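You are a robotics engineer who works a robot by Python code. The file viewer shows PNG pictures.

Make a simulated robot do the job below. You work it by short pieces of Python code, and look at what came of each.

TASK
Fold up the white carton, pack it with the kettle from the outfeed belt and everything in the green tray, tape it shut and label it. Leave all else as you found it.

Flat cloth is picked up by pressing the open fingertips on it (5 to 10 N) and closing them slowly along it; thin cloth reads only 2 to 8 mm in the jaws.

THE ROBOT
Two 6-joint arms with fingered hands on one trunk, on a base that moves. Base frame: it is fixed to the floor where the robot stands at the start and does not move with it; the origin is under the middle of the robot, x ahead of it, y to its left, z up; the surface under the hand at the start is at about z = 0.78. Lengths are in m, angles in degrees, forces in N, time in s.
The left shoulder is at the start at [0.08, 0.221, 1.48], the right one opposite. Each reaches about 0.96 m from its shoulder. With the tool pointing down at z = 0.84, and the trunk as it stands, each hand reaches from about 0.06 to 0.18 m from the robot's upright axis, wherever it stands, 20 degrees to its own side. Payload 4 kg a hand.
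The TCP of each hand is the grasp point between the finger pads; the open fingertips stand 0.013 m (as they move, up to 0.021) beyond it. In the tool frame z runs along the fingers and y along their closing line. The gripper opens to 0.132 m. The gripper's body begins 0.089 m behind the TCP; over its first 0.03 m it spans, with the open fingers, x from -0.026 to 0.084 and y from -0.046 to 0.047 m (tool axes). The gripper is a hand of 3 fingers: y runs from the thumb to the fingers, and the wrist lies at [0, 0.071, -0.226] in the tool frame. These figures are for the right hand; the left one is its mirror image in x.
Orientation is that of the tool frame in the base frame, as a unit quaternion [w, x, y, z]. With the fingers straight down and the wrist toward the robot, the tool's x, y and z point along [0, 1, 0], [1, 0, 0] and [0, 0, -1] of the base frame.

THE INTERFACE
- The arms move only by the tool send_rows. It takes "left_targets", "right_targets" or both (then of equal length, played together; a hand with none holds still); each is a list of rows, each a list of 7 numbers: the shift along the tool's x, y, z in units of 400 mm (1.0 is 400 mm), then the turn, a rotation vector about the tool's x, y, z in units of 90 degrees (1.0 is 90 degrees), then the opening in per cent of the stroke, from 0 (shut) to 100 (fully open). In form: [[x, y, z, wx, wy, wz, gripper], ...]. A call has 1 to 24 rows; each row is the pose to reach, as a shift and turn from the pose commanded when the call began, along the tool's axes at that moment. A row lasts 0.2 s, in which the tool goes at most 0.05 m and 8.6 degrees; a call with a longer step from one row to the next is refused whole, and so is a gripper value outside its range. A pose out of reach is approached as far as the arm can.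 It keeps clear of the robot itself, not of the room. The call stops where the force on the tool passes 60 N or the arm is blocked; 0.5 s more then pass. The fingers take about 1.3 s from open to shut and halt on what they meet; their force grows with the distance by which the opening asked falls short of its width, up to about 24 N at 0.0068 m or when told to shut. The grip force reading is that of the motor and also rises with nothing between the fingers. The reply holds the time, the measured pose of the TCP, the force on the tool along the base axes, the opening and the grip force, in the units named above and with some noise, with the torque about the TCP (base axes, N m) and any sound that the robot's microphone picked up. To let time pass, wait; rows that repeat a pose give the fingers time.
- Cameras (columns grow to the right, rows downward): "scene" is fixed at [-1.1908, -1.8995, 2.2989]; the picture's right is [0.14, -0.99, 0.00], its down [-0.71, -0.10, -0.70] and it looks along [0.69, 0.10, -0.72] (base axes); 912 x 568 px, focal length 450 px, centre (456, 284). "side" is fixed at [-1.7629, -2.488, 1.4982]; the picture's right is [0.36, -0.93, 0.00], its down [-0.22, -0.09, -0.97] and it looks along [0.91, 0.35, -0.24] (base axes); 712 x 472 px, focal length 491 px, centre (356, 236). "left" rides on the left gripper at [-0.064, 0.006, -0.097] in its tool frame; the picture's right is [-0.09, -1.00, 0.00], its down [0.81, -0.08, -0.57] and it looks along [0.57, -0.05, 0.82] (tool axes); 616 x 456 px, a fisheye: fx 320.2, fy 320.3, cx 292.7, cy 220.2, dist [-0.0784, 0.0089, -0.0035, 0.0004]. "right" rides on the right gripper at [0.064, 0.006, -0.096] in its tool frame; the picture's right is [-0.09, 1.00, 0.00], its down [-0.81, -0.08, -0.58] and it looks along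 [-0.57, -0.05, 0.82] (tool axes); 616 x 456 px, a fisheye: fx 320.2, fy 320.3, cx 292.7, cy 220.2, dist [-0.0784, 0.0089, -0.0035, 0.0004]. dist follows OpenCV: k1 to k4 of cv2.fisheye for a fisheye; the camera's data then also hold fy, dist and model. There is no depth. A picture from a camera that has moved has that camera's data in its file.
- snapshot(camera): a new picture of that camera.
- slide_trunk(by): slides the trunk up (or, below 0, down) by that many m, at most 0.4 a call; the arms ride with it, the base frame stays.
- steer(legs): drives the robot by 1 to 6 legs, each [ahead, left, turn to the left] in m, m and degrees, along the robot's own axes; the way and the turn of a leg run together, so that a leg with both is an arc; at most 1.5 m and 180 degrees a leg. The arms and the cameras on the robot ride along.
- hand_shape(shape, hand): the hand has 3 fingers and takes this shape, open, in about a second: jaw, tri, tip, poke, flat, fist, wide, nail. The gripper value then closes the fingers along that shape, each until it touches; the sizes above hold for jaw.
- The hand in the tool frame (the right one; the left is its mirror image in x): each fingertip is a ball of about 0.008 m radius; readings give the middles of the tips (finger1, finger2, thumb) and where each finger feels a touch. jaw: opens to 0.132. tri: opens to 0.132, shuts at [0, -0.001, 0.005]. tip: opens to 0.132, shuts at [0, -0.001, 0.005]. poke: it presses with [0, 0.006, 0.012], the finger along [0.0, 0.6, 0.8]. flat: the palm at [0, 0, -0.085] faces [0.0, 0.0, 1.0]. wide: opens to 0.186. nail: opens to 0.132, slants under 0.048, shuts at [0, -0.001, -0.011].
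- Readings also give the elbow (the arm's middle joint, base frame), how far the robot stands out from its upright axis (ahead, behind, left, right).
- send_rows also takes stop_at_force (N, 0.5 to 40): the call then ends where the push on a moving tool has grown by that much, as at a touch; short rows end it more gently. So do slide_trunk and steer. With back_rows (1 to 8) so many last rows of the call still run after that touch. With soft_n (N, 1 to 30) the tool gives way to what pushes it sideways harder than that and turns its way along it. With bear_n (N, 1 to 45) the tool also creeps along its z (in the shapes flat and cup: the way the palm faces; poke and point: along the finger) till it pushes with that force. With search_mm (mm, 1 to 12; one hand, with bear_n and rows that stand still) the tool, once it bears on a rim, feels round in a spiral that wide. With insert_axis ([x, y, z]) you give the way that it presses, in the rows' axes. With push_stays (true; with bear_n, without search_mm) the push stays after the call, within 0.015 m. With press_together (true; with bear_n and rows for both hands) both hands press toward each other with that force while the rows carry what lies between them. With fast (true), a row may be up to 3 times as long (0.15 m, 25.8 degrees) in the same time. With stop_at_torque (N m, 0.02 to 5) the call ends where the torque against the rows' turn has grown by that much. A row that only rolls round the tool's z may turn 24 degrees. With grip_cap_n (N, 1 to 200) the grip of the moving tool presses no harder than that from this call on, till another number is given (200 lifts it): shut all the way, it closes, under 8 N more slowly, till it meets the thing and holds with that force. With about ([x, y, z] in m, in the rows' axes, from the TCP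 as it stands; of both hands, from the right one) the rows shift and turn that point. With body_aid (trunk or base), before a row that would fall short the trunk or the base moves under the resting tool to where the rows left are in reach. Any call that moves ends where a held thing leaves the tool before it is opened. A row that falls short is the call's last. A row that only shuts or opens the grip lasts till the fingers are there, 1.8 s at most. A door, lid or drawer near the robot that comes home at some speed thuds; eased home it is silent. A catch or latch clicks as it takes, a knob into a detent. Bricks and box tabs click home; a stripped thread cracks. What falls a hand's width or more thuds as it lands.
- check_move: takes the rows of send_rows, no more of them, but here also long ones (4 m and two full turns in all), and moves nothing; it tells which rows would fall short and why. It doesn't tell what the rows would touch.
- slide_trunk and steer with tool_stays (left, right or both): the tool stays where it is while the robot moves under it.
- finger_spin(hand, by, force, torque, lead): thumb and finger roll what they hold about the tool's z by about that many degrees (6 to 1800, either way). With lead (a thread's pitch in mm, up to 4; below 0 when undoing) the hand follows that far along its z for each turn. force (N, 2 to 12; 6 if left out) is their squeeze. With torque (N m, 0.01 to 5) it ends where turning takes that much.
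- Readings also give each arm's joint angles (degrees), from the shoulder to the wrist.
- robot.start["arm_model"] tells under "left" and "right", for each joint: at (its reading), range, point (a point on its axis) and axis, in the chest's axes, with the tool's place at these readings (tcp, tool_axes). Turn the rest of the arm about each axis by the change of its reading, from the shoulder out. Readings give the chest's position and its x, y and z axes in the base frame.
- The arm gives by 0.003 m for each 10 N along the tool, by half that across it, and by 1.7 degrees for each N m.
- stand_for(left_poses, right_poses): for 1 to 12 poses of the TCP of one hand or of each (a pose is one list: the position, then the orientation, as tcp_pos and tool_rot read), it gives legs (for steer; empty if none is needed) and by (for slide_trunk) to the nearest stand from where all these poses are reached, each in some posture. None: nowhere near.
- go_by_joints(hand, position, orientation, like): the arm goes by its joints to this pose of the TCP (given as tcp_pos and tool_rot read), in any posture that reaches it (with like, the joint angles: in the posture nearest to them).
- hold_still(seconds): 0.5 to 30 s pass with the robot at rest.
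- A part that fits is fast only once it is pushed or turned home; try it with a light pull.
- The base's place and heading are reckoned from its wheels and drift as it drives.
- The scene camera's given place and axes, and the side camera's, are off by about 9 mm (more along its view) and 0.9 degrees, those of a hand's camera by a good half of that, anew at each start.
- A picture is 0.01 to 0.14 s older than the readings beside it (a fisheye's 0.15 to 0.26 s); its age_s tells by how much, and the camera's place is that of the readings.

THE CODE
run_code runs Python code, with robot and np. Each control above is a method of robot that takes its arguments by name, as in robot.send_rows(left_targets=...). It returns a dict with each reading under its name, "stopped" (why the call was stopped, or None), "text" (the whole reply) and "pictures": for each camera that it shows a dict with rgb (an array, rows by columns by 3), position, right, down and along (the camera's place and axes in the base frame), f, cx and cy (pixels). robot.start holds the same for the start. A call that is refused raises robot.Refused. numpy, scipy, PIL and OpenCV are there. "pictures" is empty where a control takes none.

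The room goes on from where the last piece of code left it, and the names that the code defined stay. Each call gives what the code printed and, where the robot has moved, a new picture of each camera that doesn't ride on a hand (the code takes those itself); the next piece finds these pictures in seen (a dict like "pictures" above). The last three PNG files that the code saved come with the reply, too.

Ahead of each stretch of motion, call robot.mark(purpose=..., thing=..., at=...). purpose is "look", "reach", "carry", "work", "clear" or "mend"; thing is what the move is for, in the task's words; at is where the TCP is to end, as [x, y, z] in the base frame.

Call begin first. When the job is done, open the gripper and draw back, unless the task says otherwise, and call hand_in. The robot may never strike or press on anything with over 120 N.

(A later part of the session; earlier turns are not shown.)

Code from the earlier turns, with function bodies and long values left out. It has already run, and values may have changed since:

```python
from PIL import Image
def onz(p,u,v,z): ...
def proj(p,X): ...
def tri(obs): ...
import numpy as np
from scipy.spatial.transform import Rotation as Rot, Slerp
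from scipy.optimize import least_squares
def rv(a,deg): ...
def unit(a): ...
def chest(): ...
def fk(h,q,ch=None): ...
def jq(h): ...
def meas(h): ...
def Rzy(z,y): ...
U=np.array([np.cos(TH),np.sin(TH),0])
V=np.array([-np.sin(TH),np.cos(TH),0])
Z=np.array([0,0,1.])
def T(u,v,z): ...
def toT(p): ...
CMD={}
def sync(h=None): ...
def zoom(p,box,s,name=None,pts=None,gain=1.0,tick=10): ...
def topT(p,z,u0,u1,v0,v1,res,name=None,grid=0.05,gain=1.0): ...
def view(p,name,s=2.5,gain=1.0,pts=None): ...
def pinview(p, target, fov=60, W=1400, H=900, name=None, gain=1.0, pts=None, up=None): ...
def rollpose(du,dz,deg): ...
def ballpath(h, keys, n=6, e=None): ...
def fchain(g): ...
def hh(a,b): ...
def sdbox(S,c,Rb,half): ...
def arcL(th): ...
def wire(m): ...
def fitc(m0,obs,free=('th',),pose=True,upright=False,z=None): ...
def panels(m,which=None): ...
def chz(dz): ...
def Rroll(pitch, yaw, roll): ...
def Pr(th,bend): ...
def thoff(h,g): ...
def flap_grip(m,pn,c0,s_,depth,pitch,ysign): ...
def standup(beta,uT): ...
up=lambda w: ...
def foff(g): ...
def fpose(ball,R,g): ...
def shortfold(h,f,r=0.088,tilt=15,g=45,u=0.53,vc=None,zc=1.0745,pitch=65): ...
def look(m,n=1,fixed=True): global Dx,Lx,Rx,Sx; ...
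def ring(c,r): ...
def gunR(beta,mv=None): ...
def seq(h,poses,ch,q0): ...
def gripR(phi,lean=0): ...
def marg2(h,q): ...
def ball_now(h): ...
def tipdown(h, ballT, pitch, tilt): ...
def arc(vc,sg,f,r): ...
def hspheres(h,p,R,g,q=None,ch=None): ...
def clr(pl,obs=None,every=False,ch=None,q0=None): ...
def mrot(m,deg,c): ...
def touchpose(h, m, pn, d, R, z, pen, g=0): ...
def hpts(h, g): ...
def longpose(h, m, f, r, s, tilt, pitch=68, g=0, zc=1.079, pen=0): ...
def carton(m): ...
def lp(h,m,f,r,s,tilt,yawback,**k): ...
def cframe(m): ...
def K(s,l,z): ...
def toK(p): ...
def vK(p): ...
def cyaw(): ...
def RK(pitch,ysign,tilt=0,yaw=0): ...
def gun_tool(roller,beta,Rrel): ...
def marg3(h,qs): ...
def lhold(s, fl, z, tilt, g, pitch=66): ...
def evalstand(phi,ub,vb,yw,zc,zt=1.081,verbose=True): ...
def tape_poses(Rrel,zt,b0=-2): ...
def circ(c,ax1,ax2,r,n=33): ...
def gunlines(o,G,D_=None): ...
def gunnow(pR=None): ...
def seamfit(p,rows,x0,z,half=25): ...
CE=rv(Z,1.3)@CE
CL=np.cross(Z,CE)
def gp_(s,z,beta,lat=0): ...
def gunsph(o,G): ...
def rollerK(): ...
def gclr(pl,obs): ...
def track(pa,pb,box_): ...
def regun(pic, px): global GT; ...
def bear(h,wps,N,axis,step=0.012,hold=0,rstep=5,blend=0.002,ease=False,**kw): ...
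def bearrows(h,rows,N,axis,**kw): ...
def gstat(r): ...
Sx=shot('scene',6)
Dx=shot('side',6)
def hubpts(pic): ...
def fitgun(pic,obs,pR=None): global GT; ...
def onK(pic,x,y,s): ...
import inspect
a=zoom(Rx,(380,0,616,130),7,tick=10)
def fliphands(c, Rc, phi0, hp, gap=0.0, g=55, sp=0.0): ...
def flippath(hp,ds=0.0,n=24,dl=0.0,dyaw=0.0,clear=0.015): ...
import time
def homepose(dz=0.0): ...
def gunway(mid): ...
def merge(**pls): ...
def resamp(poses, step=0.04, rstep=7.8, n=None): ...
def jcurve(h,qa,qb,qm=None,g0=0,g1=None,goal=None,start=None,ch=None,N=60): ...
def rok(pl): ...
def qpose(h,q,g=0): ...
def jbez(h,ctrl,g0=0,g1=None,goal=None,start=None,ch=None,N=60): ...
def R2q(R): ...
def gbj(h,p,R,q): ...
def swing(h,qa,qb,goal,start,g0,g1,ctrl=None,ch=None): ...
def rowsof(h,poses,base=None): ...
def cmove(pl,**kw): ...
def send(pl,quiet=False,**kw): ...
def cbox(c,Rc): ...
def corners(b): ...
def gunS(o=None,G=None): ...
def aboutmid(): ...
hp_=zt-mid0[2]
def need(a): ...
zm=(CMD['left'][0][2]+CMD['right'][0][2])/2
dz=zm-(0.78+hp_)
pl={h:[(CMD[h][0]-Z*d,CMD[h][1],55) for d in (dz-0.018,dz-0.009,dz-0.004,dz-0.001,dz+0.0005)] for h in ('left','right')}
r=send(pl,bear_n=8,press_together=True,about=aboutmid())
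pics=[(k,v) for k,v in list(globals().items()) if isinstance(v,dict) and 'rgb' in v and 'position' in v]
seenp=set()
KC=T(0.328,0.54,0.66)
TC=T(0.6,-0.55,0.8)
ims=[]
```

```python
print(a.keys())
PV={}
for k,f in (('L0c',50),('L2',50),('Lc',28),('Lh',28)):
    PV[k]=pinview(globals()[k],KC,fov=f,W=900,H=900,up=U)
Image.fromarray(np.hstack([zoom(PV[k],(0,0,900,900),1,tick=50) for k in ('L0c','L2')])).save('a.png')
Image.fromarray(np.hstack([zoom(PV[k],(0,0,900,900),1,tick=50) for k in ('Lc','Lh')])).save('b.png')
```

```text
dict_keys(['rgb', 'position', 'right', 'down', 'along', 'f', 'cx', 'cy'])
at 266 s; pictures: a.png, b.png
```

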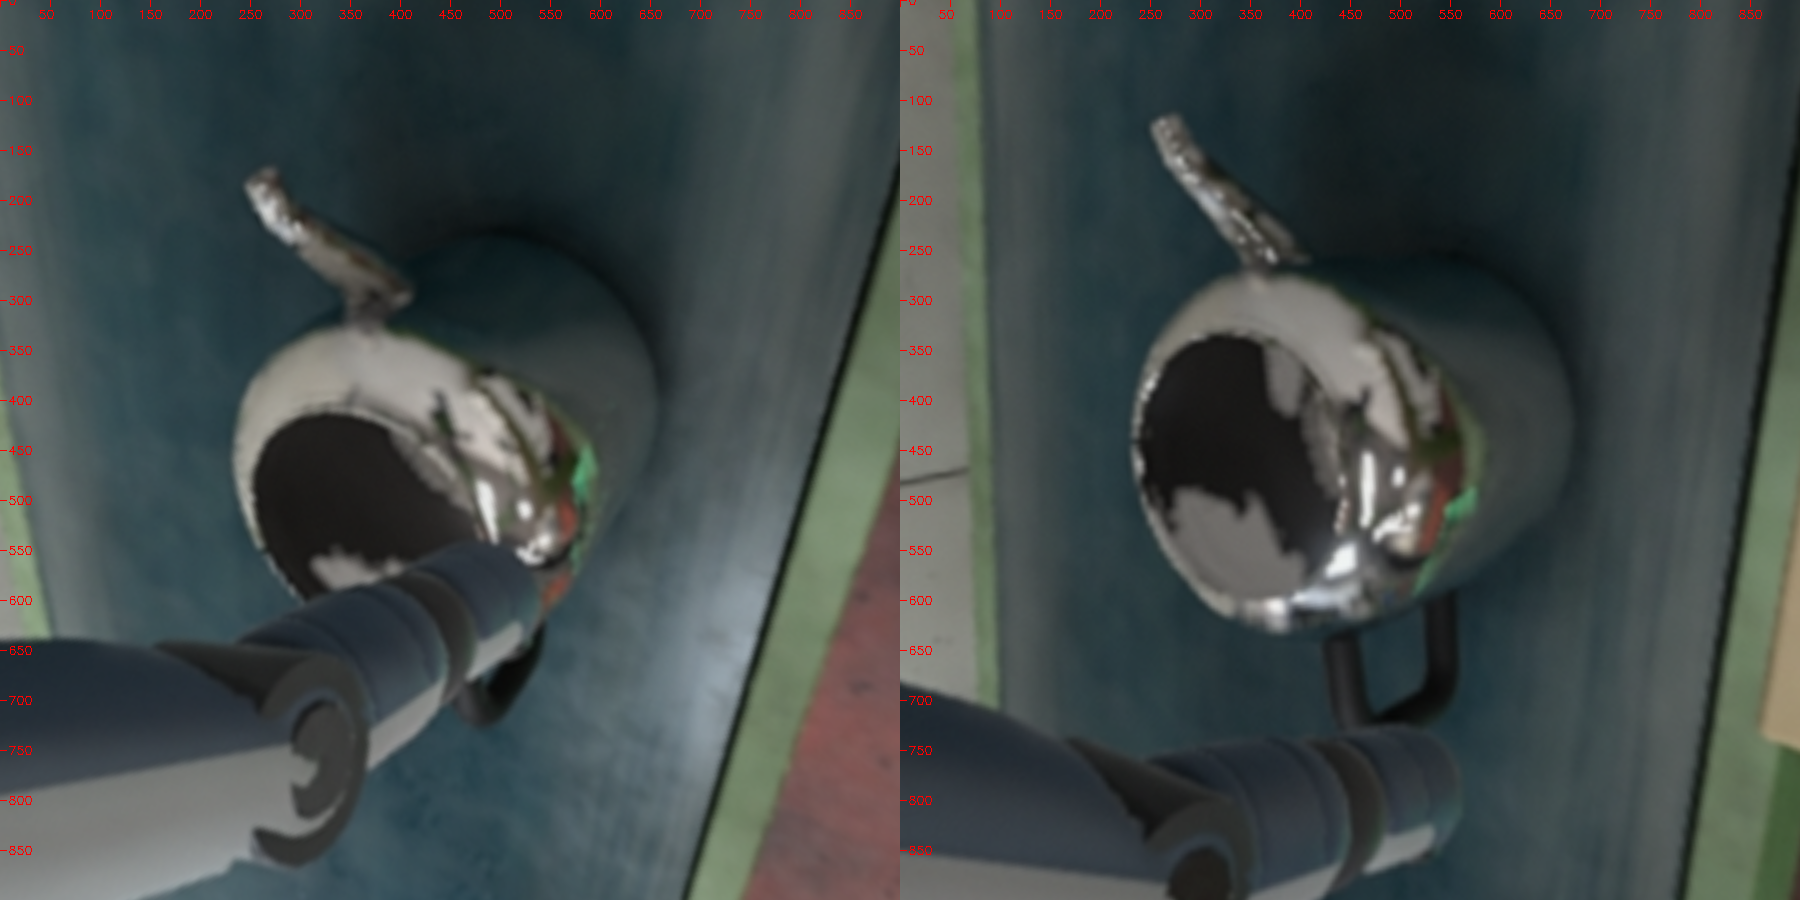

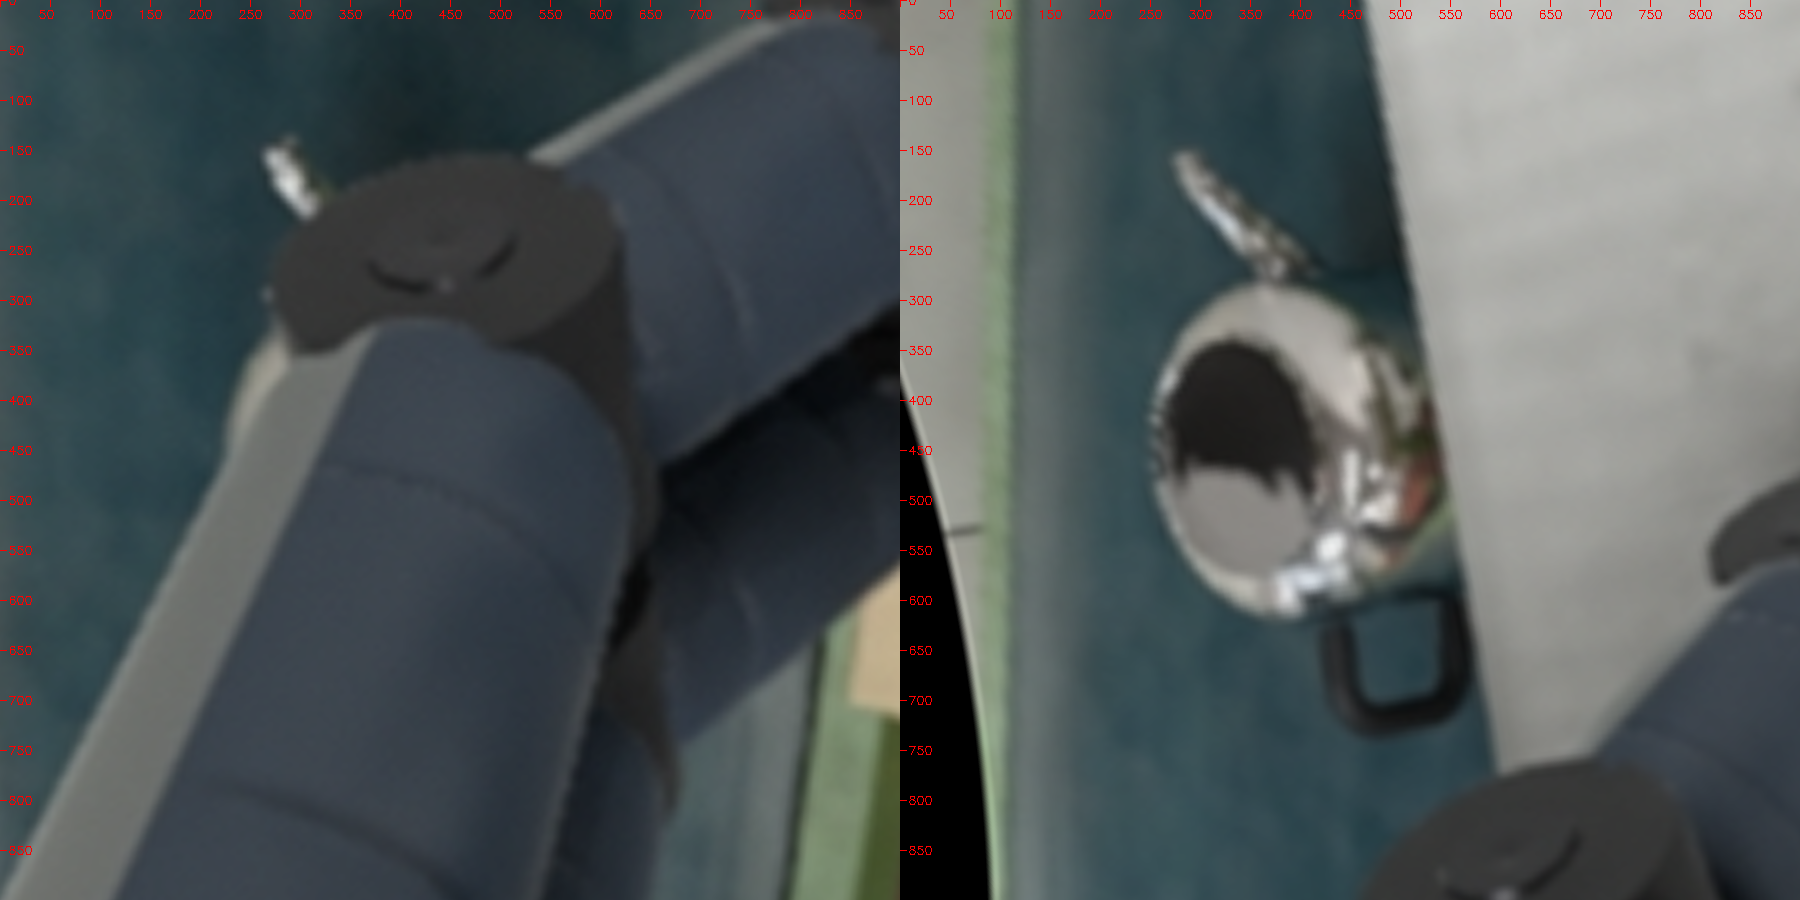

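```python
rimpx={'L2':[(240,440),(262,362),(325,335),(385,362),(425,425),(440,490),(405,575),(350,600),(285,560),(252,500)],
 'Lh':[(264,440),(285,365),(330,340),(380,360),(410,420),(418,490),(400,555),(355,576),(295,540)],
 'L0c':[(255,500),(275,440),(330,413),(400,428),(455,480),(270,555)]}
basepx={'L2':[(560,257),(630,308),(668,390),(670,460),(615,548)],'L0c':[(500,232),(580,260),(638,328),(658,400),(640,480)]}
def circres(px,c,r):
    out=[]
    for k,pts in px.items():
        for x,y in pts:
            P=onz(PV[k],x,y,c[2]); out.append((np.linalg.norm((P-c)[:2])-r)/0.001)
    return out
s1=least_squares(lambda x:circres(rimpx,T(*x[:3]),x[3]),[0.33,0.54,0.73,0.05]); print('rim',s1.x.round(4),np.sqrt((s1.fun**2).mean()))
s2=least_squares(lambda x:circres(basepx,T(s1.x[0],s1.x[1],x[0]),x[1]),[0.58,0.08]); print('base',s2.x.round(4),np.sqrt((s2.fun**2).mean()))
s3=least_squares(lambda x:circres(basepx,T(*x[:3]),x[3]),[0.33,0.54,0.58,0.08]); print('base free',s3.x.round(4),np.sqrt((s3.fun**2).mean()))
def tr(d): 
    r_=tri([(PV[k],*v) for k,v in d.items()]); return r_
for n,d in {'spout':{'L0c':(262,178),'L2':(268,124),'Lh':(287,158)},'spoutroot':{'L0c':(385,300),'L2':(378,262),'Lh':(392,272)},'htop':{'L2':(452,712),'Lh':(452,708)},'hbot':{'L2':(540,690),'Lh':(553,690)},'htop0':{'L2':(441,635),'Lh':(435,618)},'hbot0':{'L2':(540,597),'Lh':(553,595)}}.items():
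    r_=tr(d); print(n,toT(r_[0] if isinstance(r_,tuple) else r_).round(4), r_[1] if isinstance(r_,tuple) else '')
```

```text
rim [0.331 0.541 0.728 0.048] 2.9155479840492835
base [0.603 0.076] 1.59244558413097
base free [0.336 0.537 0.612 0.074] 0.7483104064958828
spout [0.453 0.575 0.723] [0.0019203853379585432, 0.001580307712452333, 0.0020462767022708527]
spoutroot [0.404 0.552 0.688] [0.0022634418822169186, 0.0022444652029168406, 0.003508082891729236]
htop [0.216 0.532 0.668] [0.0010186785698401107, 0.0010186785698403711]
hbot [0.219 0.509 0.63 ] [0.003122674750561636, 0.0031226747505616963]
htop0 [0.261 0.523 0.688] [0.0013184681442906278, 0.0013184681442905432]
hbot0 [0.26  0.514 0.624] [0.0028016600595082474, 0.002801660059508467]
at 266 s; pictures: none, as the robot has not moved
```

```python
TC=T(0.61,-0.55,0.81)
for k,f in (('RgunA',62),('RgunC',80),('R0c',45),('Rp1',52)):
    PV[k]=pinview(globals()[k],TC,fov=f,W=900,H=900,gain=1.2)
PV['scene']=pinview(Sx,TC,fov=13,W=900,H=900); PV['side']=pinview(Dx,TC,fov=11,W=900,H=900)
Image.fromarray(np.hstack([zoom(PV[k],(0,0,900,900),1,tick=50) for k in ('RgunA','RgunC')])).save('a.png')
Image.fromarray(np.hstack([zoom(PV[k],(0,0,900,900),1,tick=50) for k in ('R0c','Rp1')])).save('b.png')
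Image.fromarray(np.hstack([zoom(PV[k],(0,0,900,900),1,tick=50) for k in ('scene','side')])).save('c.png')
```

```text
at 266 s; pictures: a.png, b.png, c.png
```

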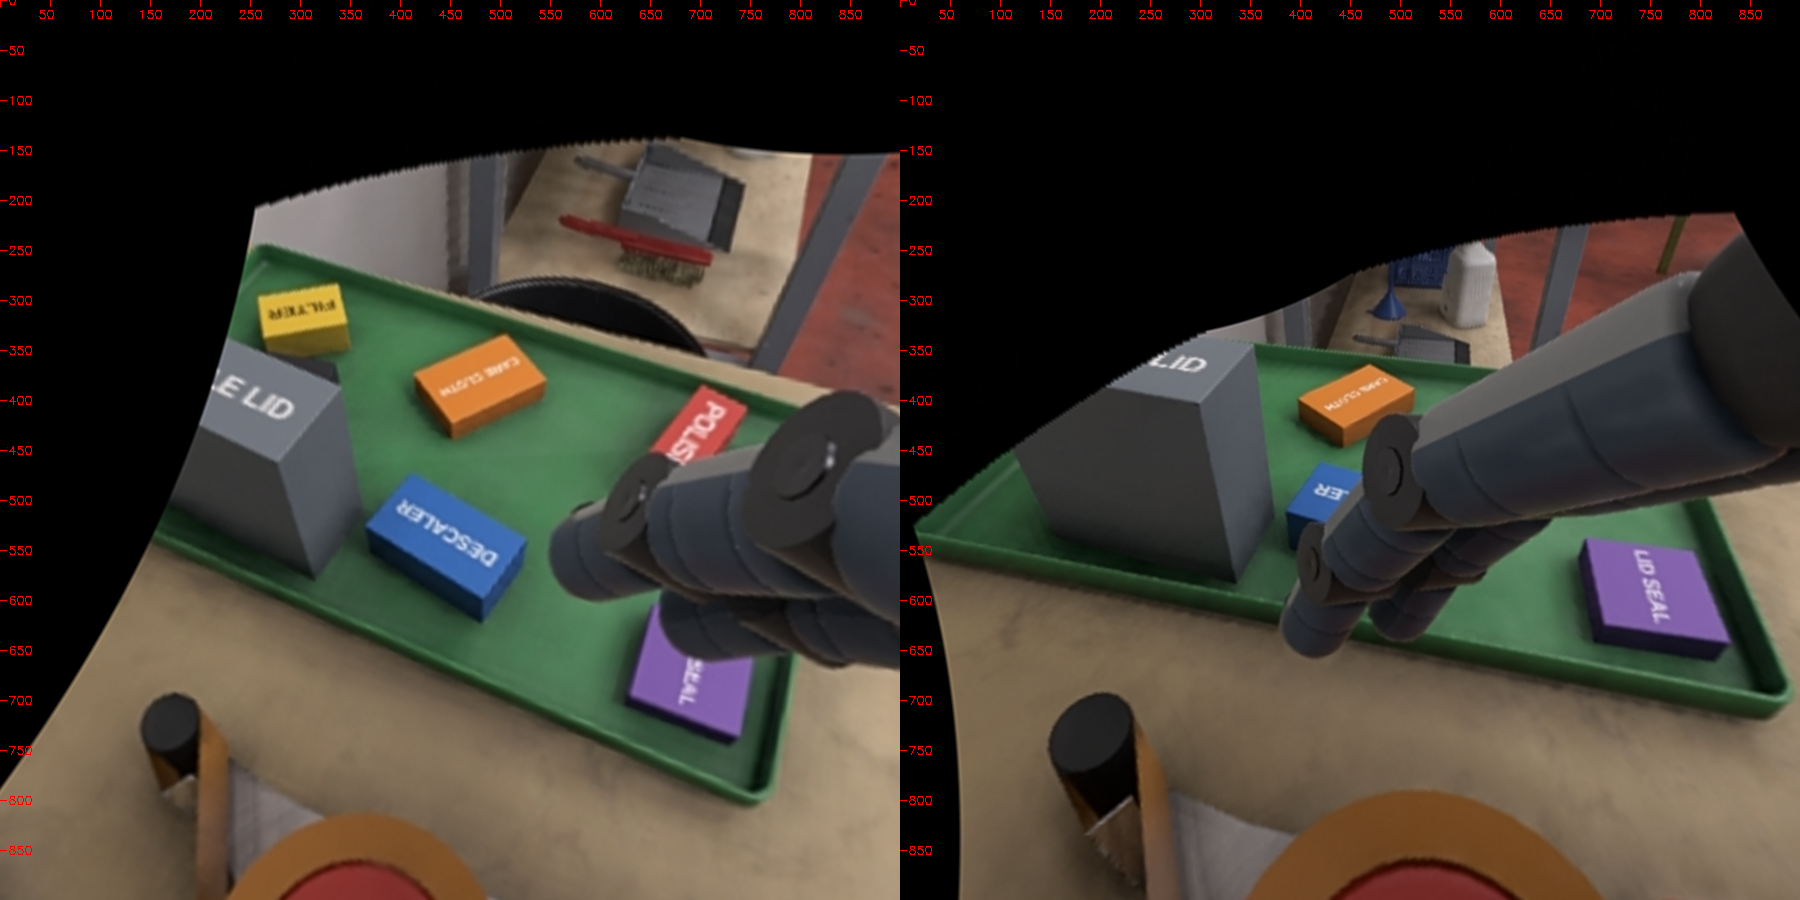

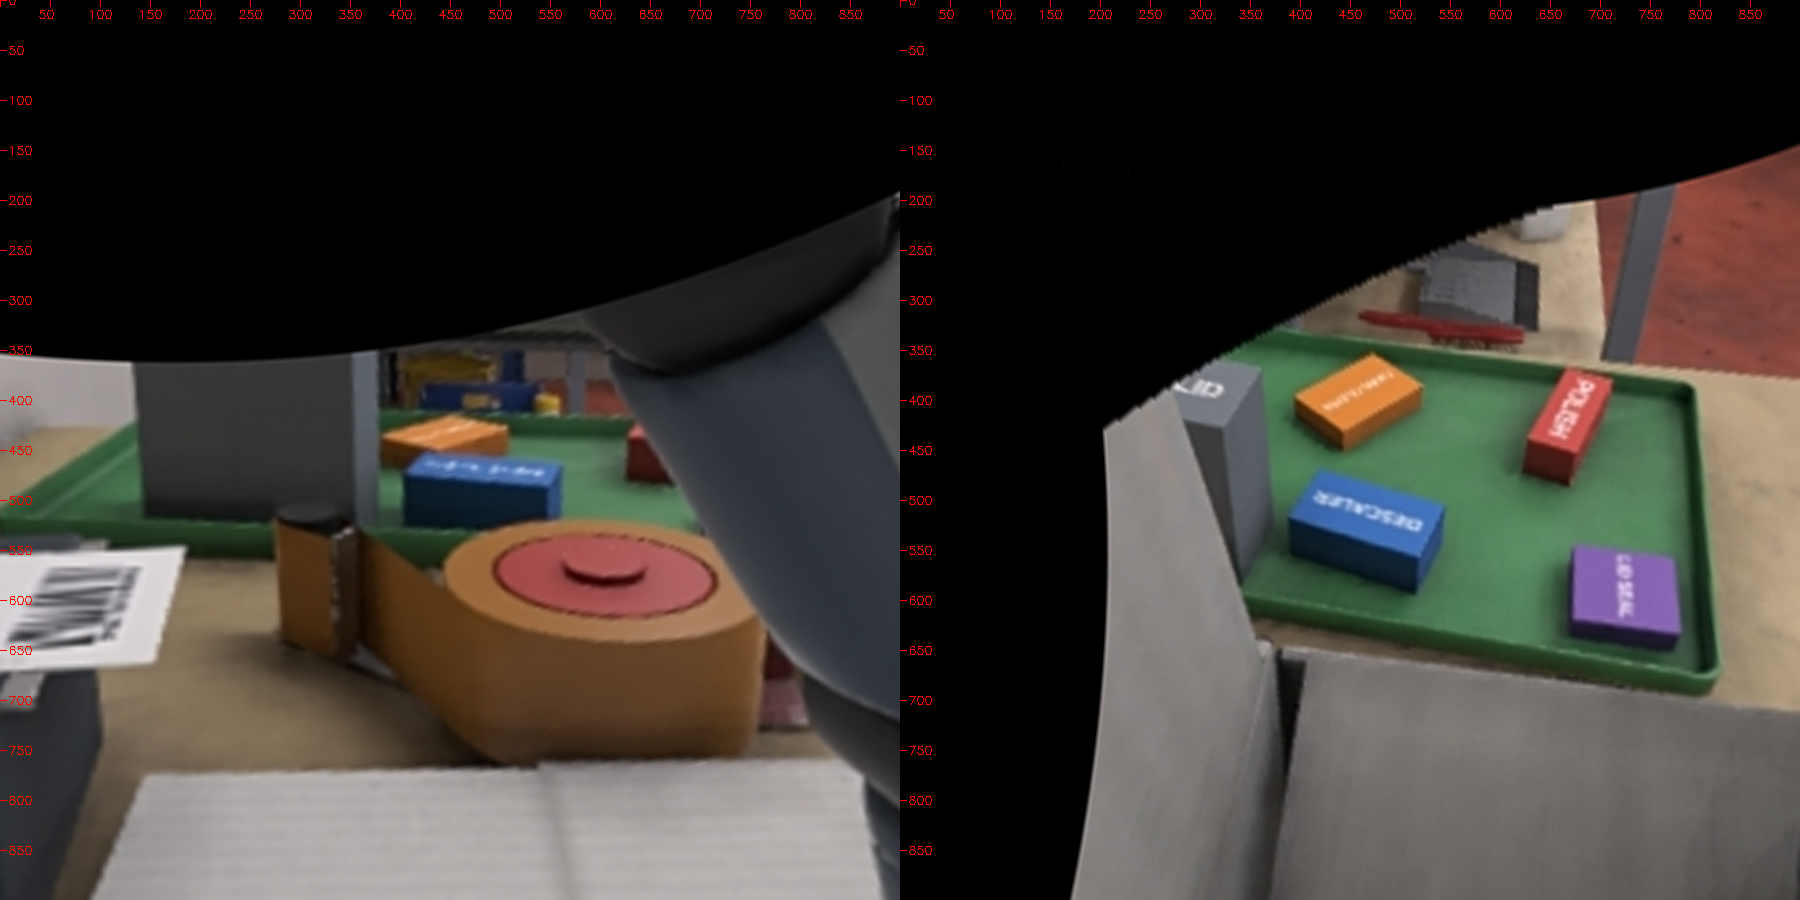

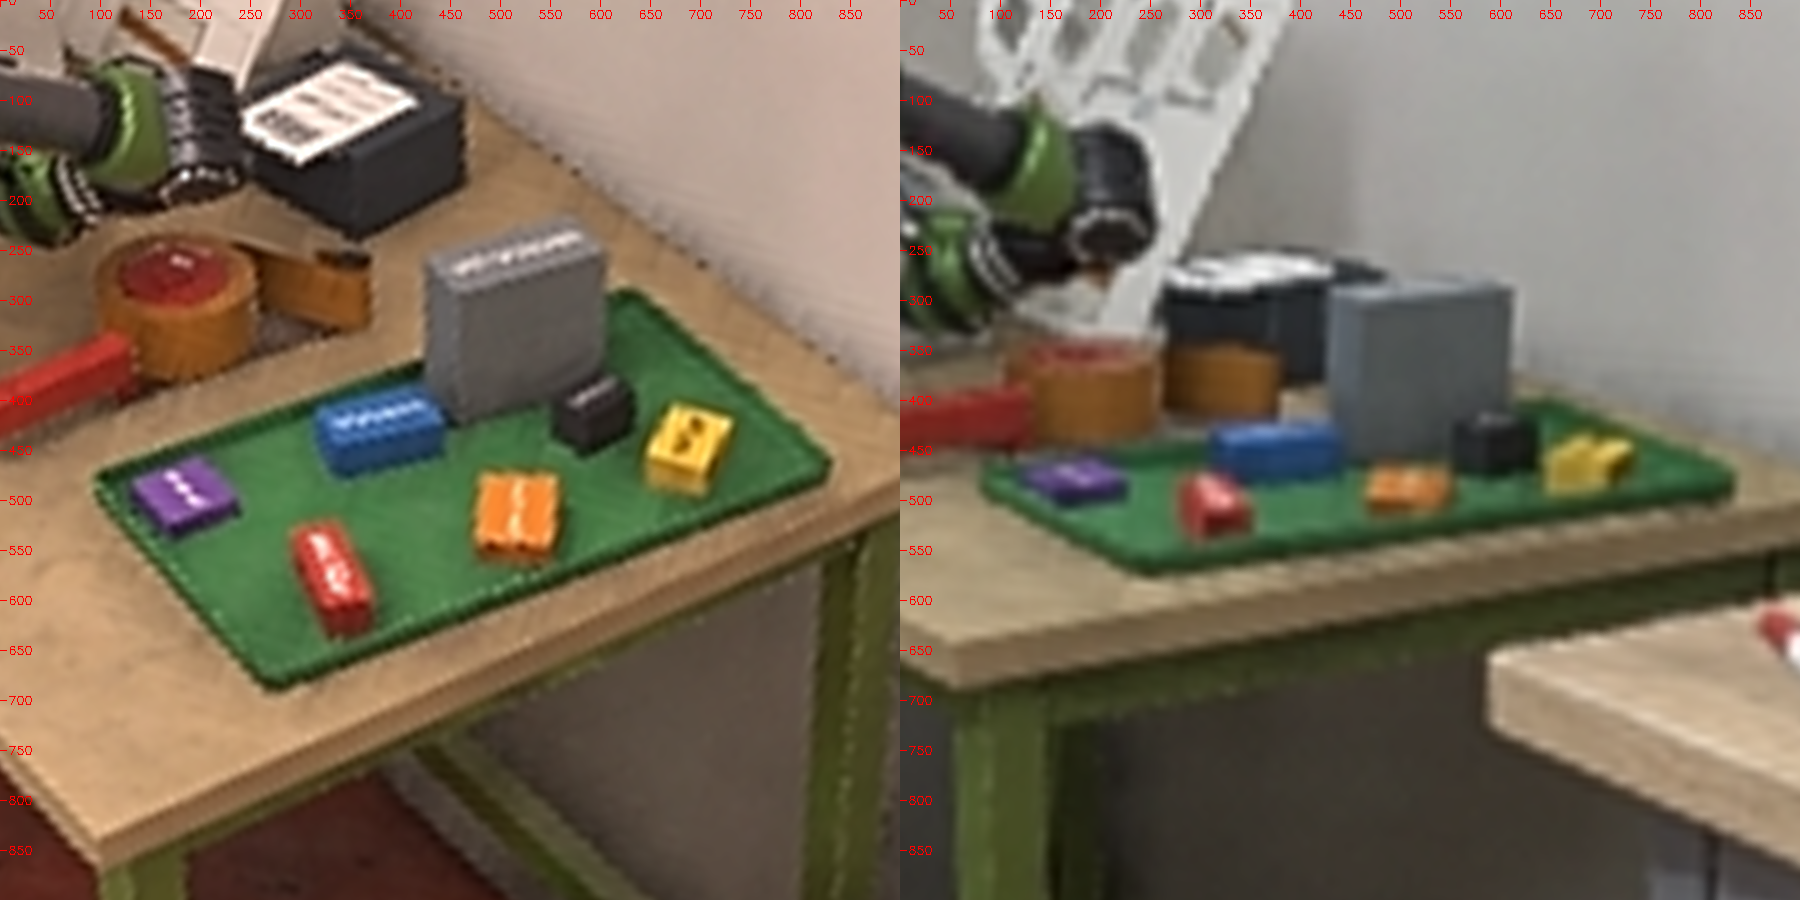

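```python
ZF=0.784
OB={'yellow':{'RgunA':([(259,294),(339,284),(348,321),(266,335)],[(349,348),(271,358)]),'scene':([(647,452),(703,462),(733,410),(680,403)],[(703,495),(648,485)])},
'orange':{'RgunA':([(415,375),(506,334),(546,374),(451,421)],[(453,439),(545,392),(416,393)]),'RgunC':([(399,400),(470,364),(514,388),(441,428)],[(442,447),(513,408),(400,420)]),'Rp1':([(395,395),(474,353),(522,387),(443,433)],[(444,451),(521,404)]),'scene':([(477,474),(558,474),(555,545),(475,545)],[])},
'blue':{'RgunA':([(367,524),(413,474),(526,538),(485,596)],[(482,623),(370,553),(523,566)]),'RgunC':([(387,512),(418,462)],[]),'Rp1':([(388,517),(421,470),(545,502),(519,557)],[(392,555),(517,592),(542,536)]),'scene':([(315,412),(418,385),(443,412),(335,440)],[])},
'red':{'RgunA':([(702,386),(748,405)],[]),'Rp1':([(666,367),(712,378),(673,455),(624,443)],[(624,473),(670,485)]),'scene':([(293,530),(338,520),(372,600),(328,612)],[])},
'purple':{'RgunA':([(628,690),(740,730),(655,607)],[(626,703),(735,744)]),'RgunC':([(685,539),(794,546),(830,643),(697,628)],[(679,560),(691,645),(818,660)]),'Rp1':([(673,546),(776,555),(780,636),(672,622)],[(670,637),(776,649)]),'scene':([(133,483),(200,457),(237,497),(168,523)],[])},
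'lid':{'RgunA':([(277,462),(339,384)],[(314,580),(362,515)]),'RgunC':([(298,404),(353,344)],[(337,583),(375,515)]),'Rp1':([(324,427),(361,367)],[(371,530)]),'scene':([(425,265),(443,292),(603,243),(575,218)],[(452,422),(603,375)])},
'black':{'scene':([(552,405),(578,420),(632,390),(612,372)],[(580,455),(635,425)]),'RgunA':([(335,362)],[])}}
IT={'yellow':[0.74,-0.63,40,0.06,0.045,0.03],'orange':[0.61,-0.62,45,0.07,0.05,0.018],'blue':[0.59,-0.49,-5,0.09,0.04,0.035],'red':[0.48,-0.60,80,0.08,0.03,0.03],'purple':[0.455,-0.46,80,0.06,0.055,0.014],'lid':[0.71,-0.49,-5,0.12,0.045,0.12],'black':[0.72,-0.57,0,0.05,0.03,0.04]}
def bcorn(x,z0=None):
    z0=ZF if z0 is None else z0; a=np.radians(x[2]); e=U*np.cos(a)+V*np.sin(a); n=np.cross(Z,e)
    B=np.array([T(x[0],x[1],z0)+e*i*x[3]/2+n*j*x[4]/2 for i,j in ((1,1),(-1,1),(-1,-1),(1,-1))]); return B+Z*x[5],B
def fititems(OB,names,views,wt,fixz=False):
    global ZF
    def res(X):
        out=[]; off={v:X[6*len(names)+2*i:6*len(names)+2*i+2] for i,v in enumerate(views)}
        for i,n in enumerate(names):
            top,bot=bcorn(X[6*i:6*i+6],ZF if fixz else X[-1])
            for v,(tp,bt) in OB[n].items():
                for C,pts in ((top,tp),(bot,bt)):
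                    pr=np.array([proj(PV[v],c) for c in C])+off[v]
                    for q in pts:
                        d=pr-np.array(q); out+=list(d[np.argmin((d**2).sum(1))]*wt[v][0])
        for v in views: out+=list(off[v]*wt[v][1])
        out.append((X[-1]-0.784)/0.002); return np.array(out)
    X0=np.r_[np.concatenate([IT[n] for n in names]),np.zeros(2*len(views)),ZF]
    s=least_squares(res,X0,x_scale=np.r_[np.tile([.01,.01,10,.01,.01,.01],len(names)),np.ones(2*len(views))*5,.01],loss='soft_l1')
    for i,n in enumerate(names): IT[n]=list(s.x[6*i:6*i+6]); print(n,np.round(IT[n],4))
    if not fixz: ZF=s.x[-1]
    print('ZF',ZF,'off',s.x[6*len(names):-1].round(1),'rms',np.sqrt((s.fun**2).mean()))
    return s
np.set_printoptions(suppress=True,precision=4)
s=fititems(OB,list(IT),['RgunA','RgunC','Rp1','scene'],{'RgunA':(0.5,0.15),'RgunC':(0.5,0.15),'Rp1':(0.4,0.1),'scene':(0.2,0.01)})
```

```text
yellow [ 0.7413 -0.6289 30.1285  0.0536  0.0387  0.0235]
orange [ 0.6125 -0.6118 49.176   0.0703  0.045   0.0162]
blue [  0.5962  -0.4897 -16.5868   0.073    0.0404   0.029 ]
red [ 0.4805 -0.5953 69.3198  0.0827  0.0291  0.0242]
purple [ 0.4615 -0.4625 85.0682  0.0495  0.0523  0.0136]
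lid [  0.7097  -0.49   -10.9387   0.1111   0.0477   0.109 ]
black [ 0.7176 -0.566   5.9923  0.048   0.0229  0.0327]
ZF 0.7895613270139412 off [ 5.1 -3.3  2.8 -7.   3.  -2.   1.9  8.6] rms 0.8561159107362596
at 266 s; pictures: none, as the robot has not moved
```

```python
AM={}
for h in ('left','right'):
    m=robot.start['arm_model'][h]; ix=[0,1,3,4,5,6]
    AM[h]=dict(at=np.array(m['at'])[ix],pt=np.array(m['point'])[ix],ax=np.array([unit(np.array(m['axis'][i])) for i in ix]),tcp=np.array(m['tcp']),Rt=Rot.from_matrix(np.array(m['tool_axes']).T).as_matrix(),lo=np.array(m['range'])[ix,0],hi=np.array(m['range'])[ix,1])
def rodv(a,t):
    Kx=np.array([[0,-a[2],a[1]],[a[2],0,-a[0]],[-a[1],a[0],0]]); return np.eye(3)+np.sin(t)[:,None,None]*Kx+(1-np.cos(t))[:,None,None]*(Kx@Kx)
def fkv(h,Q,ch):
    m=AM[h]; Q=np.atleast_2d(Q); N=len(Q); R=np.tile(ch[1],(N,1,1)); t=np.tile(ch[0],(N,1)); pts=np.zeros((N,6,3)); axs=np.zeros((N,6,3))
    for i in range(6):
        pts[:,i]=R@m['pt'][i]+t; axs[:,i]=R@m['ax'][i]
        R=R@rodv(m['ax'][i],np.radians(Q[:,i]-m['at'][i])); t=pts[:,i]-R@m['pt'][i]
    return R@m['tcp']+t,R@m['Rt'],pts,axs
for h in AM:
    p,R,_,_=fkv(h,jq(h),chest()); print(h,(p[0]-meas(h)[0]).round(4),np.degrees(Rot.from_matrix(R[0].T@meas(h)[1]).magnitude()).round(2),(fk(h,jq(h))[0]-meas(h)[0]).round(4))
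def ikv(h,P,Rr,Q0,ch,it=25):
    Q=np.array(Q0,float)*np.ones((len(P),1))
    for k in range(it):
        p,R,pts,axs=fkv(h,Q,ch); E=Rr@R.transpose(0,2,1)
        w=Rot.from_matrix(E).as_rotvec(); e=np.c_[P-p,w*0.25]
        J=np.concatenate([np.cross(axs,p[:,None]-pts),axs*0.25],2).transpose(0,2,1)
        dq=np.degrees(np.linalg.solve(J.transpose(0,2,1)@J+np.eye(6)*(2e-3 if k<it//2 else 2e-5),(J.transpose(0,2,1)@e[:,:,None]))[:,:,0])
        Q=Q+dq*np.minimum(1,25/np.maximum(np.abs(dq).max(1),1e-9))[:,None]; Q[:,2]=np.maximum(Q[:,2],30)
    p,R,_,_=fkv(h,Q,ch); err=np.linalg.norm(P-p,axis=1)+0.25*Rot.from_matrix(Rr@R.transpose(0,2,1)).magnitude()
    return Q,err
def jmarg(h,Q):
    lo=AM[h]['lo'].copy(); hi=AM[h]['hi'].copy(); lo[2]=33; hi[2]=143; return np.minimum(Q-lo,hi-Q)
_HS={}
def handS(h,g):
    k=(h,round(float(g)))
    if k not in _HS:
        P,r=hspheres(h,np.zeros(3),np.eye(3),k[1]); keep=[i for i in range(len(r)) if i>=39 or i%13 in (0,2,4,6,8,10,12)]; _HS[k]=(P[keep],r[keep])
    return _HS[k]
ARMR=np.r_[[0.052,0.05,0.048,0.046,0.04,0.04,0.042,0.046],[0.062]*4,[0.042]*2]
def sphv(h,Q,ch,g,held=None,pose=None):
    p,R,pts,axs=fkv(h,Q,ch)
    if pose is not None: p,R=pose
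    if np.ndim(g)==0: Hs,r=handS(h,g); P=p[:,None]+np.einsum('nij,kj->nki',R,Hs)
    else: Hs=np.array([handS(h,x)[0] for x in g]); r=handS(h,g[0])[1]; P=p[:,None]+np.einsum('nij,nkj->nki',R,Hs)
    sh,el,fo,wr=pts[:,1],pts[:,2],pts[:,3],pts[:,4]
    A=np.stack([fo+(wr-fo)*s for s in np.linspace(-0.2,0.9,8)]+[sh+(el-sh)*s for s in (0.4,0.6,0.8,1)]+[wr+axs[:,4]*0.025,wr-axs[:,4]*0.025],1)
    P=np.concatenate([P,A],1); r=np.r_[r,ARMR]
    if held is not None: P=np.concatenate([P,p[:,None]+np.einsum('nij,kj->nki',R,held[0])],1); r=np.r_[r,held[1]]
    return P,r,(p,R,pts)
def sdv(P,r,o):
    if len(o)==3:
        d=np.abs((P-o[0])@o[1])-o[2]; return np.linalg.norm(np.maximum(d,0),axis=-1)+np.minimum(d.max(-1),0)-r
    if len(o)==4:
        c,rad,z0,z1=o; d=np.stack([np.linalg.norm((P-c)[...,:2],axis=-1)-rad,np.abs(P[...,2]-(z0+z1)/2)-(z1-z0)/2],-1); return np.linalg.norm(np.maximum(d,0),axis=-1)+np.minimum(d.max(-1),0)-r
    return (np.linalg.norm(P[...,None,:]-o[0],axis=-1)-o[1]).min(-1)-r
def elbowm(h,pts,ch):
    e=(pts[:,2]-ch[0])@ch[1]; return np.maximum(np.abs(e[:,1])-0.176,e[:,0]-0.03)
print(len(handS('right',50)[1]))
# new carton frame
CC=K((toK(meas('left')[0])[0]+toK(meas('right')[0])[0])/2,(toK(meas('left')[0])[1]+toK(meas('right')[0])[1])/2,0); print(toT(CC))
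def cartonobs(zt2=1.081):
    B=np.stack([CE,CL,Z],1); zc=(0.78+zt2)/2; hz=(zt2-0.78)/2
    return {'cN':(K(-0.1645,0,zc),B,np.array([0.003,0.117,hz])),'cF':(K(0.1645,0,zc),B,np.array([0.003,0.117,hz])),'cL':(K(0,0.1145,zc),B,np.array([0.167,0.003,hz])),'cR':(K(0,-0.1145,zc),B,np.array([0.167,0.003,hz]))}
CO=cartonobs()
```

```text
left [-0.0031  0.0005  0.0012] 0.27 [-0.0031  0.0005  0.0012]
right [-0.0039  0.001   0.0021] 0.33 [-0.0039  0.001   0.0021]
30
[0.4706 0.0368 0.    ]
at 266 s; pictures: none, as the robot has not moved
```

```python
def Rgr(psi,tx=0,ly=0,base=None):
    # y axis at psi (deg, from base dir), tx>0: wrist swings toward -y (over the TCP), ly>0: wrist swings toward +x
    b=U if base is None else base; y=rv(Z,psi)@b
    return Rzy(-Z,y)@rv([1,0,0],-tx)@rv([0,1,0],-ly)
R_=Rgr(-90,20,15,CE); print(vK(-R_[:,2]),vK(R_[:,1]),vK(R_[:,0]))
chN=chest(); print(toT(chN[0]))
def mkch(du=0,dv=0,z=None,dyaw=0):
    c=chN[0]+U*du+V*dv; c[2]=z or c[2]; return (c,rv(Z,dyaw)@chN[1])
QF=np.array([0,5,70,-135,70,-90.])
def evalp(h,P,Rr,ch,obs,g,Q0=QF,held=None):
    Q,err=ikv(h,P,Rr,Q0,ch); S,r,(p,R,pts)=sphv(h,Q,ch,g,held,pose=(P,Rr))
    d=np.min([sdv(S,r,o).min(1) for o in obs.values()],0); m=jmarg(h,Q).min(1)
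    ok=(err<0.002)&(m>3)&(elbowm(h,pts,ch)>0); return np.where(ok,d,-1),Q
import itertools
t0=time.time()
for nm,ch in (('now',chN),('high',mkch(z=1.585)),('high,right',mkch(0.06,-0.14,1.585))):
    print(nm)
    for s_ in (0.125,0.10,-0.07,-0.10,-0.13):
        row=[]
        for l_ in (0.075,0.04,0,-0.04,-0.075):
            C=list(itertools.product((-45,-90,-135,-175),(0,10,20,28),(-24,-12,0,12,24)))
            Rr=np.array([Rgr(a,b,c,CE) for a,b,c in C]); P=np.tile(K(s_,l_,0.808),(len(C),1))
            d,Q=evalp('right',P,Rr,ch,CO,42); i=int(np.argmax(np.minimum(d,0.02)-0.0001*np.array([c[1]+0.5*abs(c[2]) for c in C])))
            row.append('%4d %-15s'%(d[i]*1000,C[i]))
        print('%6.3f'%s_,' '.join(row))
print(time.time()-t0)
```

```text
[0.2588 0.3304 0.9077] [ 0.     -0.9397  0.342 ] [ 0.9659 -0.0885 -0.2432]
[ 0.0346 -0.0654  1.4711]
now
 0.125  -15 (-45, 20, -12)   -26 (-45, 10, -12)   -14 (-90, 20, 0)     -27 (-90, 20, 0)     -26 (-175, 0, 24)  
 0.100  -19 (-45, 0, -12)    -17 (-45, 20, 0)     -22 (-90, 20, 0)     -36 (-90, 10, 12)    -26 (-175, 0, 24)  
-0.070  -29 (-90, 0, 0)      -30 (-90, 0, 0)      -30 (-90, 10, 0)     -36 (-90, 10, 12)    -26 (-175, 0, 24)  
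-0.100  -30 (-45, 10, 0)     -30 (-90, 0, 0)      -30 (-90, 10, 0)     -33 (-90, 10, 0)     -26 (-175, 0, 24)  
-0.130  -31 (-45, 10, 0)     -27 (-45, 20, -24)   -19 (-90, 0, -24)    -19 (-90, 0, -24)    -14 (-45, 28, -24) 
high
 0.125 -1000 (-45, 0, 0)     -1000 (-45, 0, 0)     -1000 (-45, 0, 0)     -1000 (-45, 0, 0)     -1000 (-45, 0, 0)    
 0.100 -1000 (-45, 0, 0)     -1000 (-45, 0, 0)     -1000 (-45, 0, 0)      -30 (-90, 10, -24)   -28 (-90, 20, -24) 
-0.070  -11 (-90, 0, 12)      -5 (-45, 0, 0)        3 (-45, 10, 12)     -6 (-45, 10, 12)    -26 (-175, 0, 24)  
-0.100  -13 (-135, 20, 24)   -12 (-90, 20, 12)     -5 (-45, 0, 12)      -9 (-90, 20, 24)    -10 (-45, 10, 24)  
-0.130  -19 (-90, 0, -24)    -12 (-45, 0, 12)     -12 (-90, 20, 24)    -14 (-45, 10, 24)    -14 (-45, 28, -24) 
high,right
 0.125 -1000 (-45, 0, 0)     -1000 (-45, 0, 0)     -1000 (-45, 0, 0)     -1000 (-45, 0, 0)     -1000 (-45, 0, 0)    
 0.100 -1000 (-45, 0, 0)     -1000 (-45, 0, 0)     -1000 (-45, 0, 0)     -1000 (-45, 0, 0)     -1000 (-45, 0, 0)    
-0.070 -1000 (-45, 0, 0)      -34 (-135, 0, 12)    -18 (-90, 10, 0)     -22 (-45, 20, 0)     -28 (-45, 0, -24)  
-0.100  -40 (-45, 0, -24)    -28 (-90, 0, 0)      -11 (-45, 10, 0)     -31 (-45, 10, 0)     -24 (-45, 20, 12)  
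-0.130  -30 (-45, 20, -24)   -30 (-45, 20, -24)   -22 (-90, 10, 12)    -22 (-90, 20, 12)    -19 (-45, 20, -24) 
5.391214609146118
at 266 s; pictures: none, as the robot has not moved
```

```python
ZW=0.963
def cartonobs(aN=0,aF=0,aL=0,aR=0,t=0.003):
    B=np.stack([CE,CL,Z],1); zc=(0.78+ZW)/2; hz=(ZW-0.78)/2
    o={'cN':(K(-0.1645,0,zc),B,np.array([t,0.117,hz])),'cF':(K(0.1645,0,zc),B,np.array([t,0.117,hz])),'cL':(K(0,0.1145,zc),B,np.array([0.167,t,hz])),'cR':(K(0,-0.1145,zc),B,np.array([0.167,t,hz]))}
    for k,a,n,d,hl,dz in (('fN',aN,CE,0.1645,0.1145,0),('fF',aF,-CE,0.1645,0.1145,0),('fL',aL,-CL,0.1145,0.1645,0.0035),('fR',aR,CL,0.1145,0.1645,0.0035)):
        a=np.radians(a); w=Z*np.cos(a)+n*np.sin(a); e=np.cross(Z,n)
        o[k]=(K(0,0,ZW+dz)-n*d+w*0.057,np.stack([e,w,np.cross(e,w)],1),np.array([hl,0.057,t]))
    return o
def cmap(ch,obs,zz=0.808,psis=(-45,-90,-135,-175),ss=(0.125,0.10,-0.07,-0.10,-0.13),g=42):
    for s_ in ss:
        row=[]
        for l_ in (0.075,0.04,0,-0.04,-0.075):
            C=list(itertools.product(psis,(0,10,20,28),(-24,-12,0,12,24)))
            Rr=np.array([Rgr(a,b,c,CE) for a,b,c in C]); P=np.tile(K(s_,l_,zz),(len(C),1))
            d,Q=evalp('right',P,Rr,ch,obs,g); i=int(np.argmax(np.minimum(d,0.02)-0.0001*np.array([c[1]+0.5*abs(c[2]) for c in C])))
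            row.append('%4d %-15s'%(max(d[i]*1000,-99),C[i]))
        print('%6.3f'%s_,' '.join(row))
for nm,ch,ob in (('N-60 now',chN,cartonobs(-60)),('N-60 z1.53',mkch(z=1.53),cartonobs(-60)),('N,R -60 now',chN,cartonobs(-60,0,0,-60)),('N,R -60 right',mkch(0.08,-0.14,1.47),cartonobs(-60,0,0,-60)),('R -60 far right',mkch(0.14,-0.26,1.47),cartonobs(0,0,0,-60))):
    print(nm); cmap(ch,ob)
```

```text
N-60 now
 0.125  -14 (-45, 20, -12)   -26 (-45, 10, -12)   -14 (-90, 20, 0)     -27 (-90, 20, 0)     -26 (-175, 0, 24)  
 0.100  -18 (-45, 0, -12)    -17 (-45, 20, 0)     -22 (-90, 20, 0)     -35 (-90, 10, 12)    -26 (-175, 0, 24)  
-0.070  -12 (-90, 0, 0)      -10 (-45, 10, 0)      -8 (-45, 20, 12)    -12 (-45, 20, 0)     -26 (-175, 0, 24)  
-0.100  -14 (-90, 0, 12)     -10 (-90, 20, 24)    -10 (-90, 10, 0)     -12 (-45, 20, 0)     -26 (-175, 0, 24)  
-0.130  -14 (-135, 28, 24)   -12 (-45, 0, 12)     -11 (-90, 10, 12)    -10 (-90, 20, 12)    -26 (-175, 0, 24)  
N-60 z1.53
 0.125  -11 (-90, 0, -24)     -8 (-90, 10, -24)   -20 (-90, 10, -12)   -20 (-90, 20, -12)   -26 (-175, 0, 24)  
 0.100  -11 (-135, 0, 0)      -3 (-45, 20, -12)   -15 (-45, 20, -12)   -24 (-90, 10, 0)     -22 (-90, 20, 0)   
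-0.070  -11 (-90, 0, 0)       -1 (-90, 0, -12)      7 (-45, 10, 24)    -14 (-45, 20, 0)     -26 (-175, 0, 24)  
-0.100  -11 (-90, 0, 0)       -4 (-45, 10, 0)       5 (-45, 20, 12)     -7 (-45, 20, 0)     -26 (-175, 0, 24)  
-0.130  -11 (-90, 0, 0)       -6 (-90, 0, 0)        7 (-90, 20, 12)     -9 (-90, 20, 12)    -26 (-175, 0, 24)  
N,R -60 now
 0.125  -11 (-90, 0, -24)     -2 (-90, 0, -24)     -2 (-90, 10, -24)    -2 (-90, 10, -24)   -11 (-45, 20, -12) 
 0.100   -8 (-45, 0, -24)     14 (-45, 10, -24)    15 (-45, 20, -12)    13 (-45, 20, -12)   -11 (-45, 10, 0)   
-0.070   -9 (-135, 0, 24)     11 (-135, 28, 24)    22 (-45, 0, 24)      18 (-45, 0, 24)     -11 (-45, 0, 12)   
-0.100  -11 (-90, 0, 24)      -1 (-90, 0, 24)      11 (-45, 0, 24)       8 (-45, 0, 24)     -11 (-45, 0, 12)   
-0.130  -12 (-90, 0, 24)      -6 (-90, 0, 24)      -1 (-90, 0, 12)       2 (-90, 10, 24)    -11 (-90, 10, 0)   
N,R -60 right
 0.125  -11 (-90, 0, -24)     -2 (-90, 0, -24)     -4 (-45, 20, -24)    -9 (-45, 20, -12)   -11 (-45, 20, -12) 
 0.100  -11 (-90, 0, -12)     11 (-45, 10, -24)    15 (-45, 20, -12)     9 (-45, 20, 0)     -11 (-45, 10, 0)   
-0.070   -8 (-45, 0, -24)     20 (-135, 28, 24)    26 (-90, 20, 24)     22 (-45, 10, 24)     -4 (-45, 20, 24)  
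-0.100   -8 (-135, 0, 24)     11 (-135, 28, 24)    16 (-45, 0, 24)      12 (-45, 10, 24)     -4 (-45, 20, 24)  
-0.130  -11 (-90, 0, 0)       -1 (-90, 0, 12)      10 (-90, 20, 12)      4 (-90, 20, 12)    -11 (-90, 10, 0)   
R -60 far right
 0.125  -99 (-45, 0, 0)      -99 (-45, 0, 0)      -99 (-45, 0, 0)       -5 (-45, 20, -24)   -26 (-90, 0, -12)  
 0.100  -99 (-45, 0, 0)      -99 (-45, 0, 0)      -99 (-45, 0, 0)       -4 (-45, 20, -24)   -11 (-45, 20, -12) 
-0.070   -8 (-45, 0, -24)      9 (-45, 0, -12)     30 (-90, 10, 12)     13 (-90, 20, 12)    -11 (-45, 0, 12)   
-0.100  -13 (-45, 0, -12)      0 (-45, 0, -12)     15 (-90, 10, 12)     13 (-90, 20, 12)    -11 (-45, 0, 12)   
-0.130  -27 (-45, 0, -12)     -1 (-90, 0, 12)      -1 (-90, 10, 12)     10 (-90, 20, 24)    -12 (-45, 0, 12)
at 266 s; pictures: none, as the robot has not moved
```

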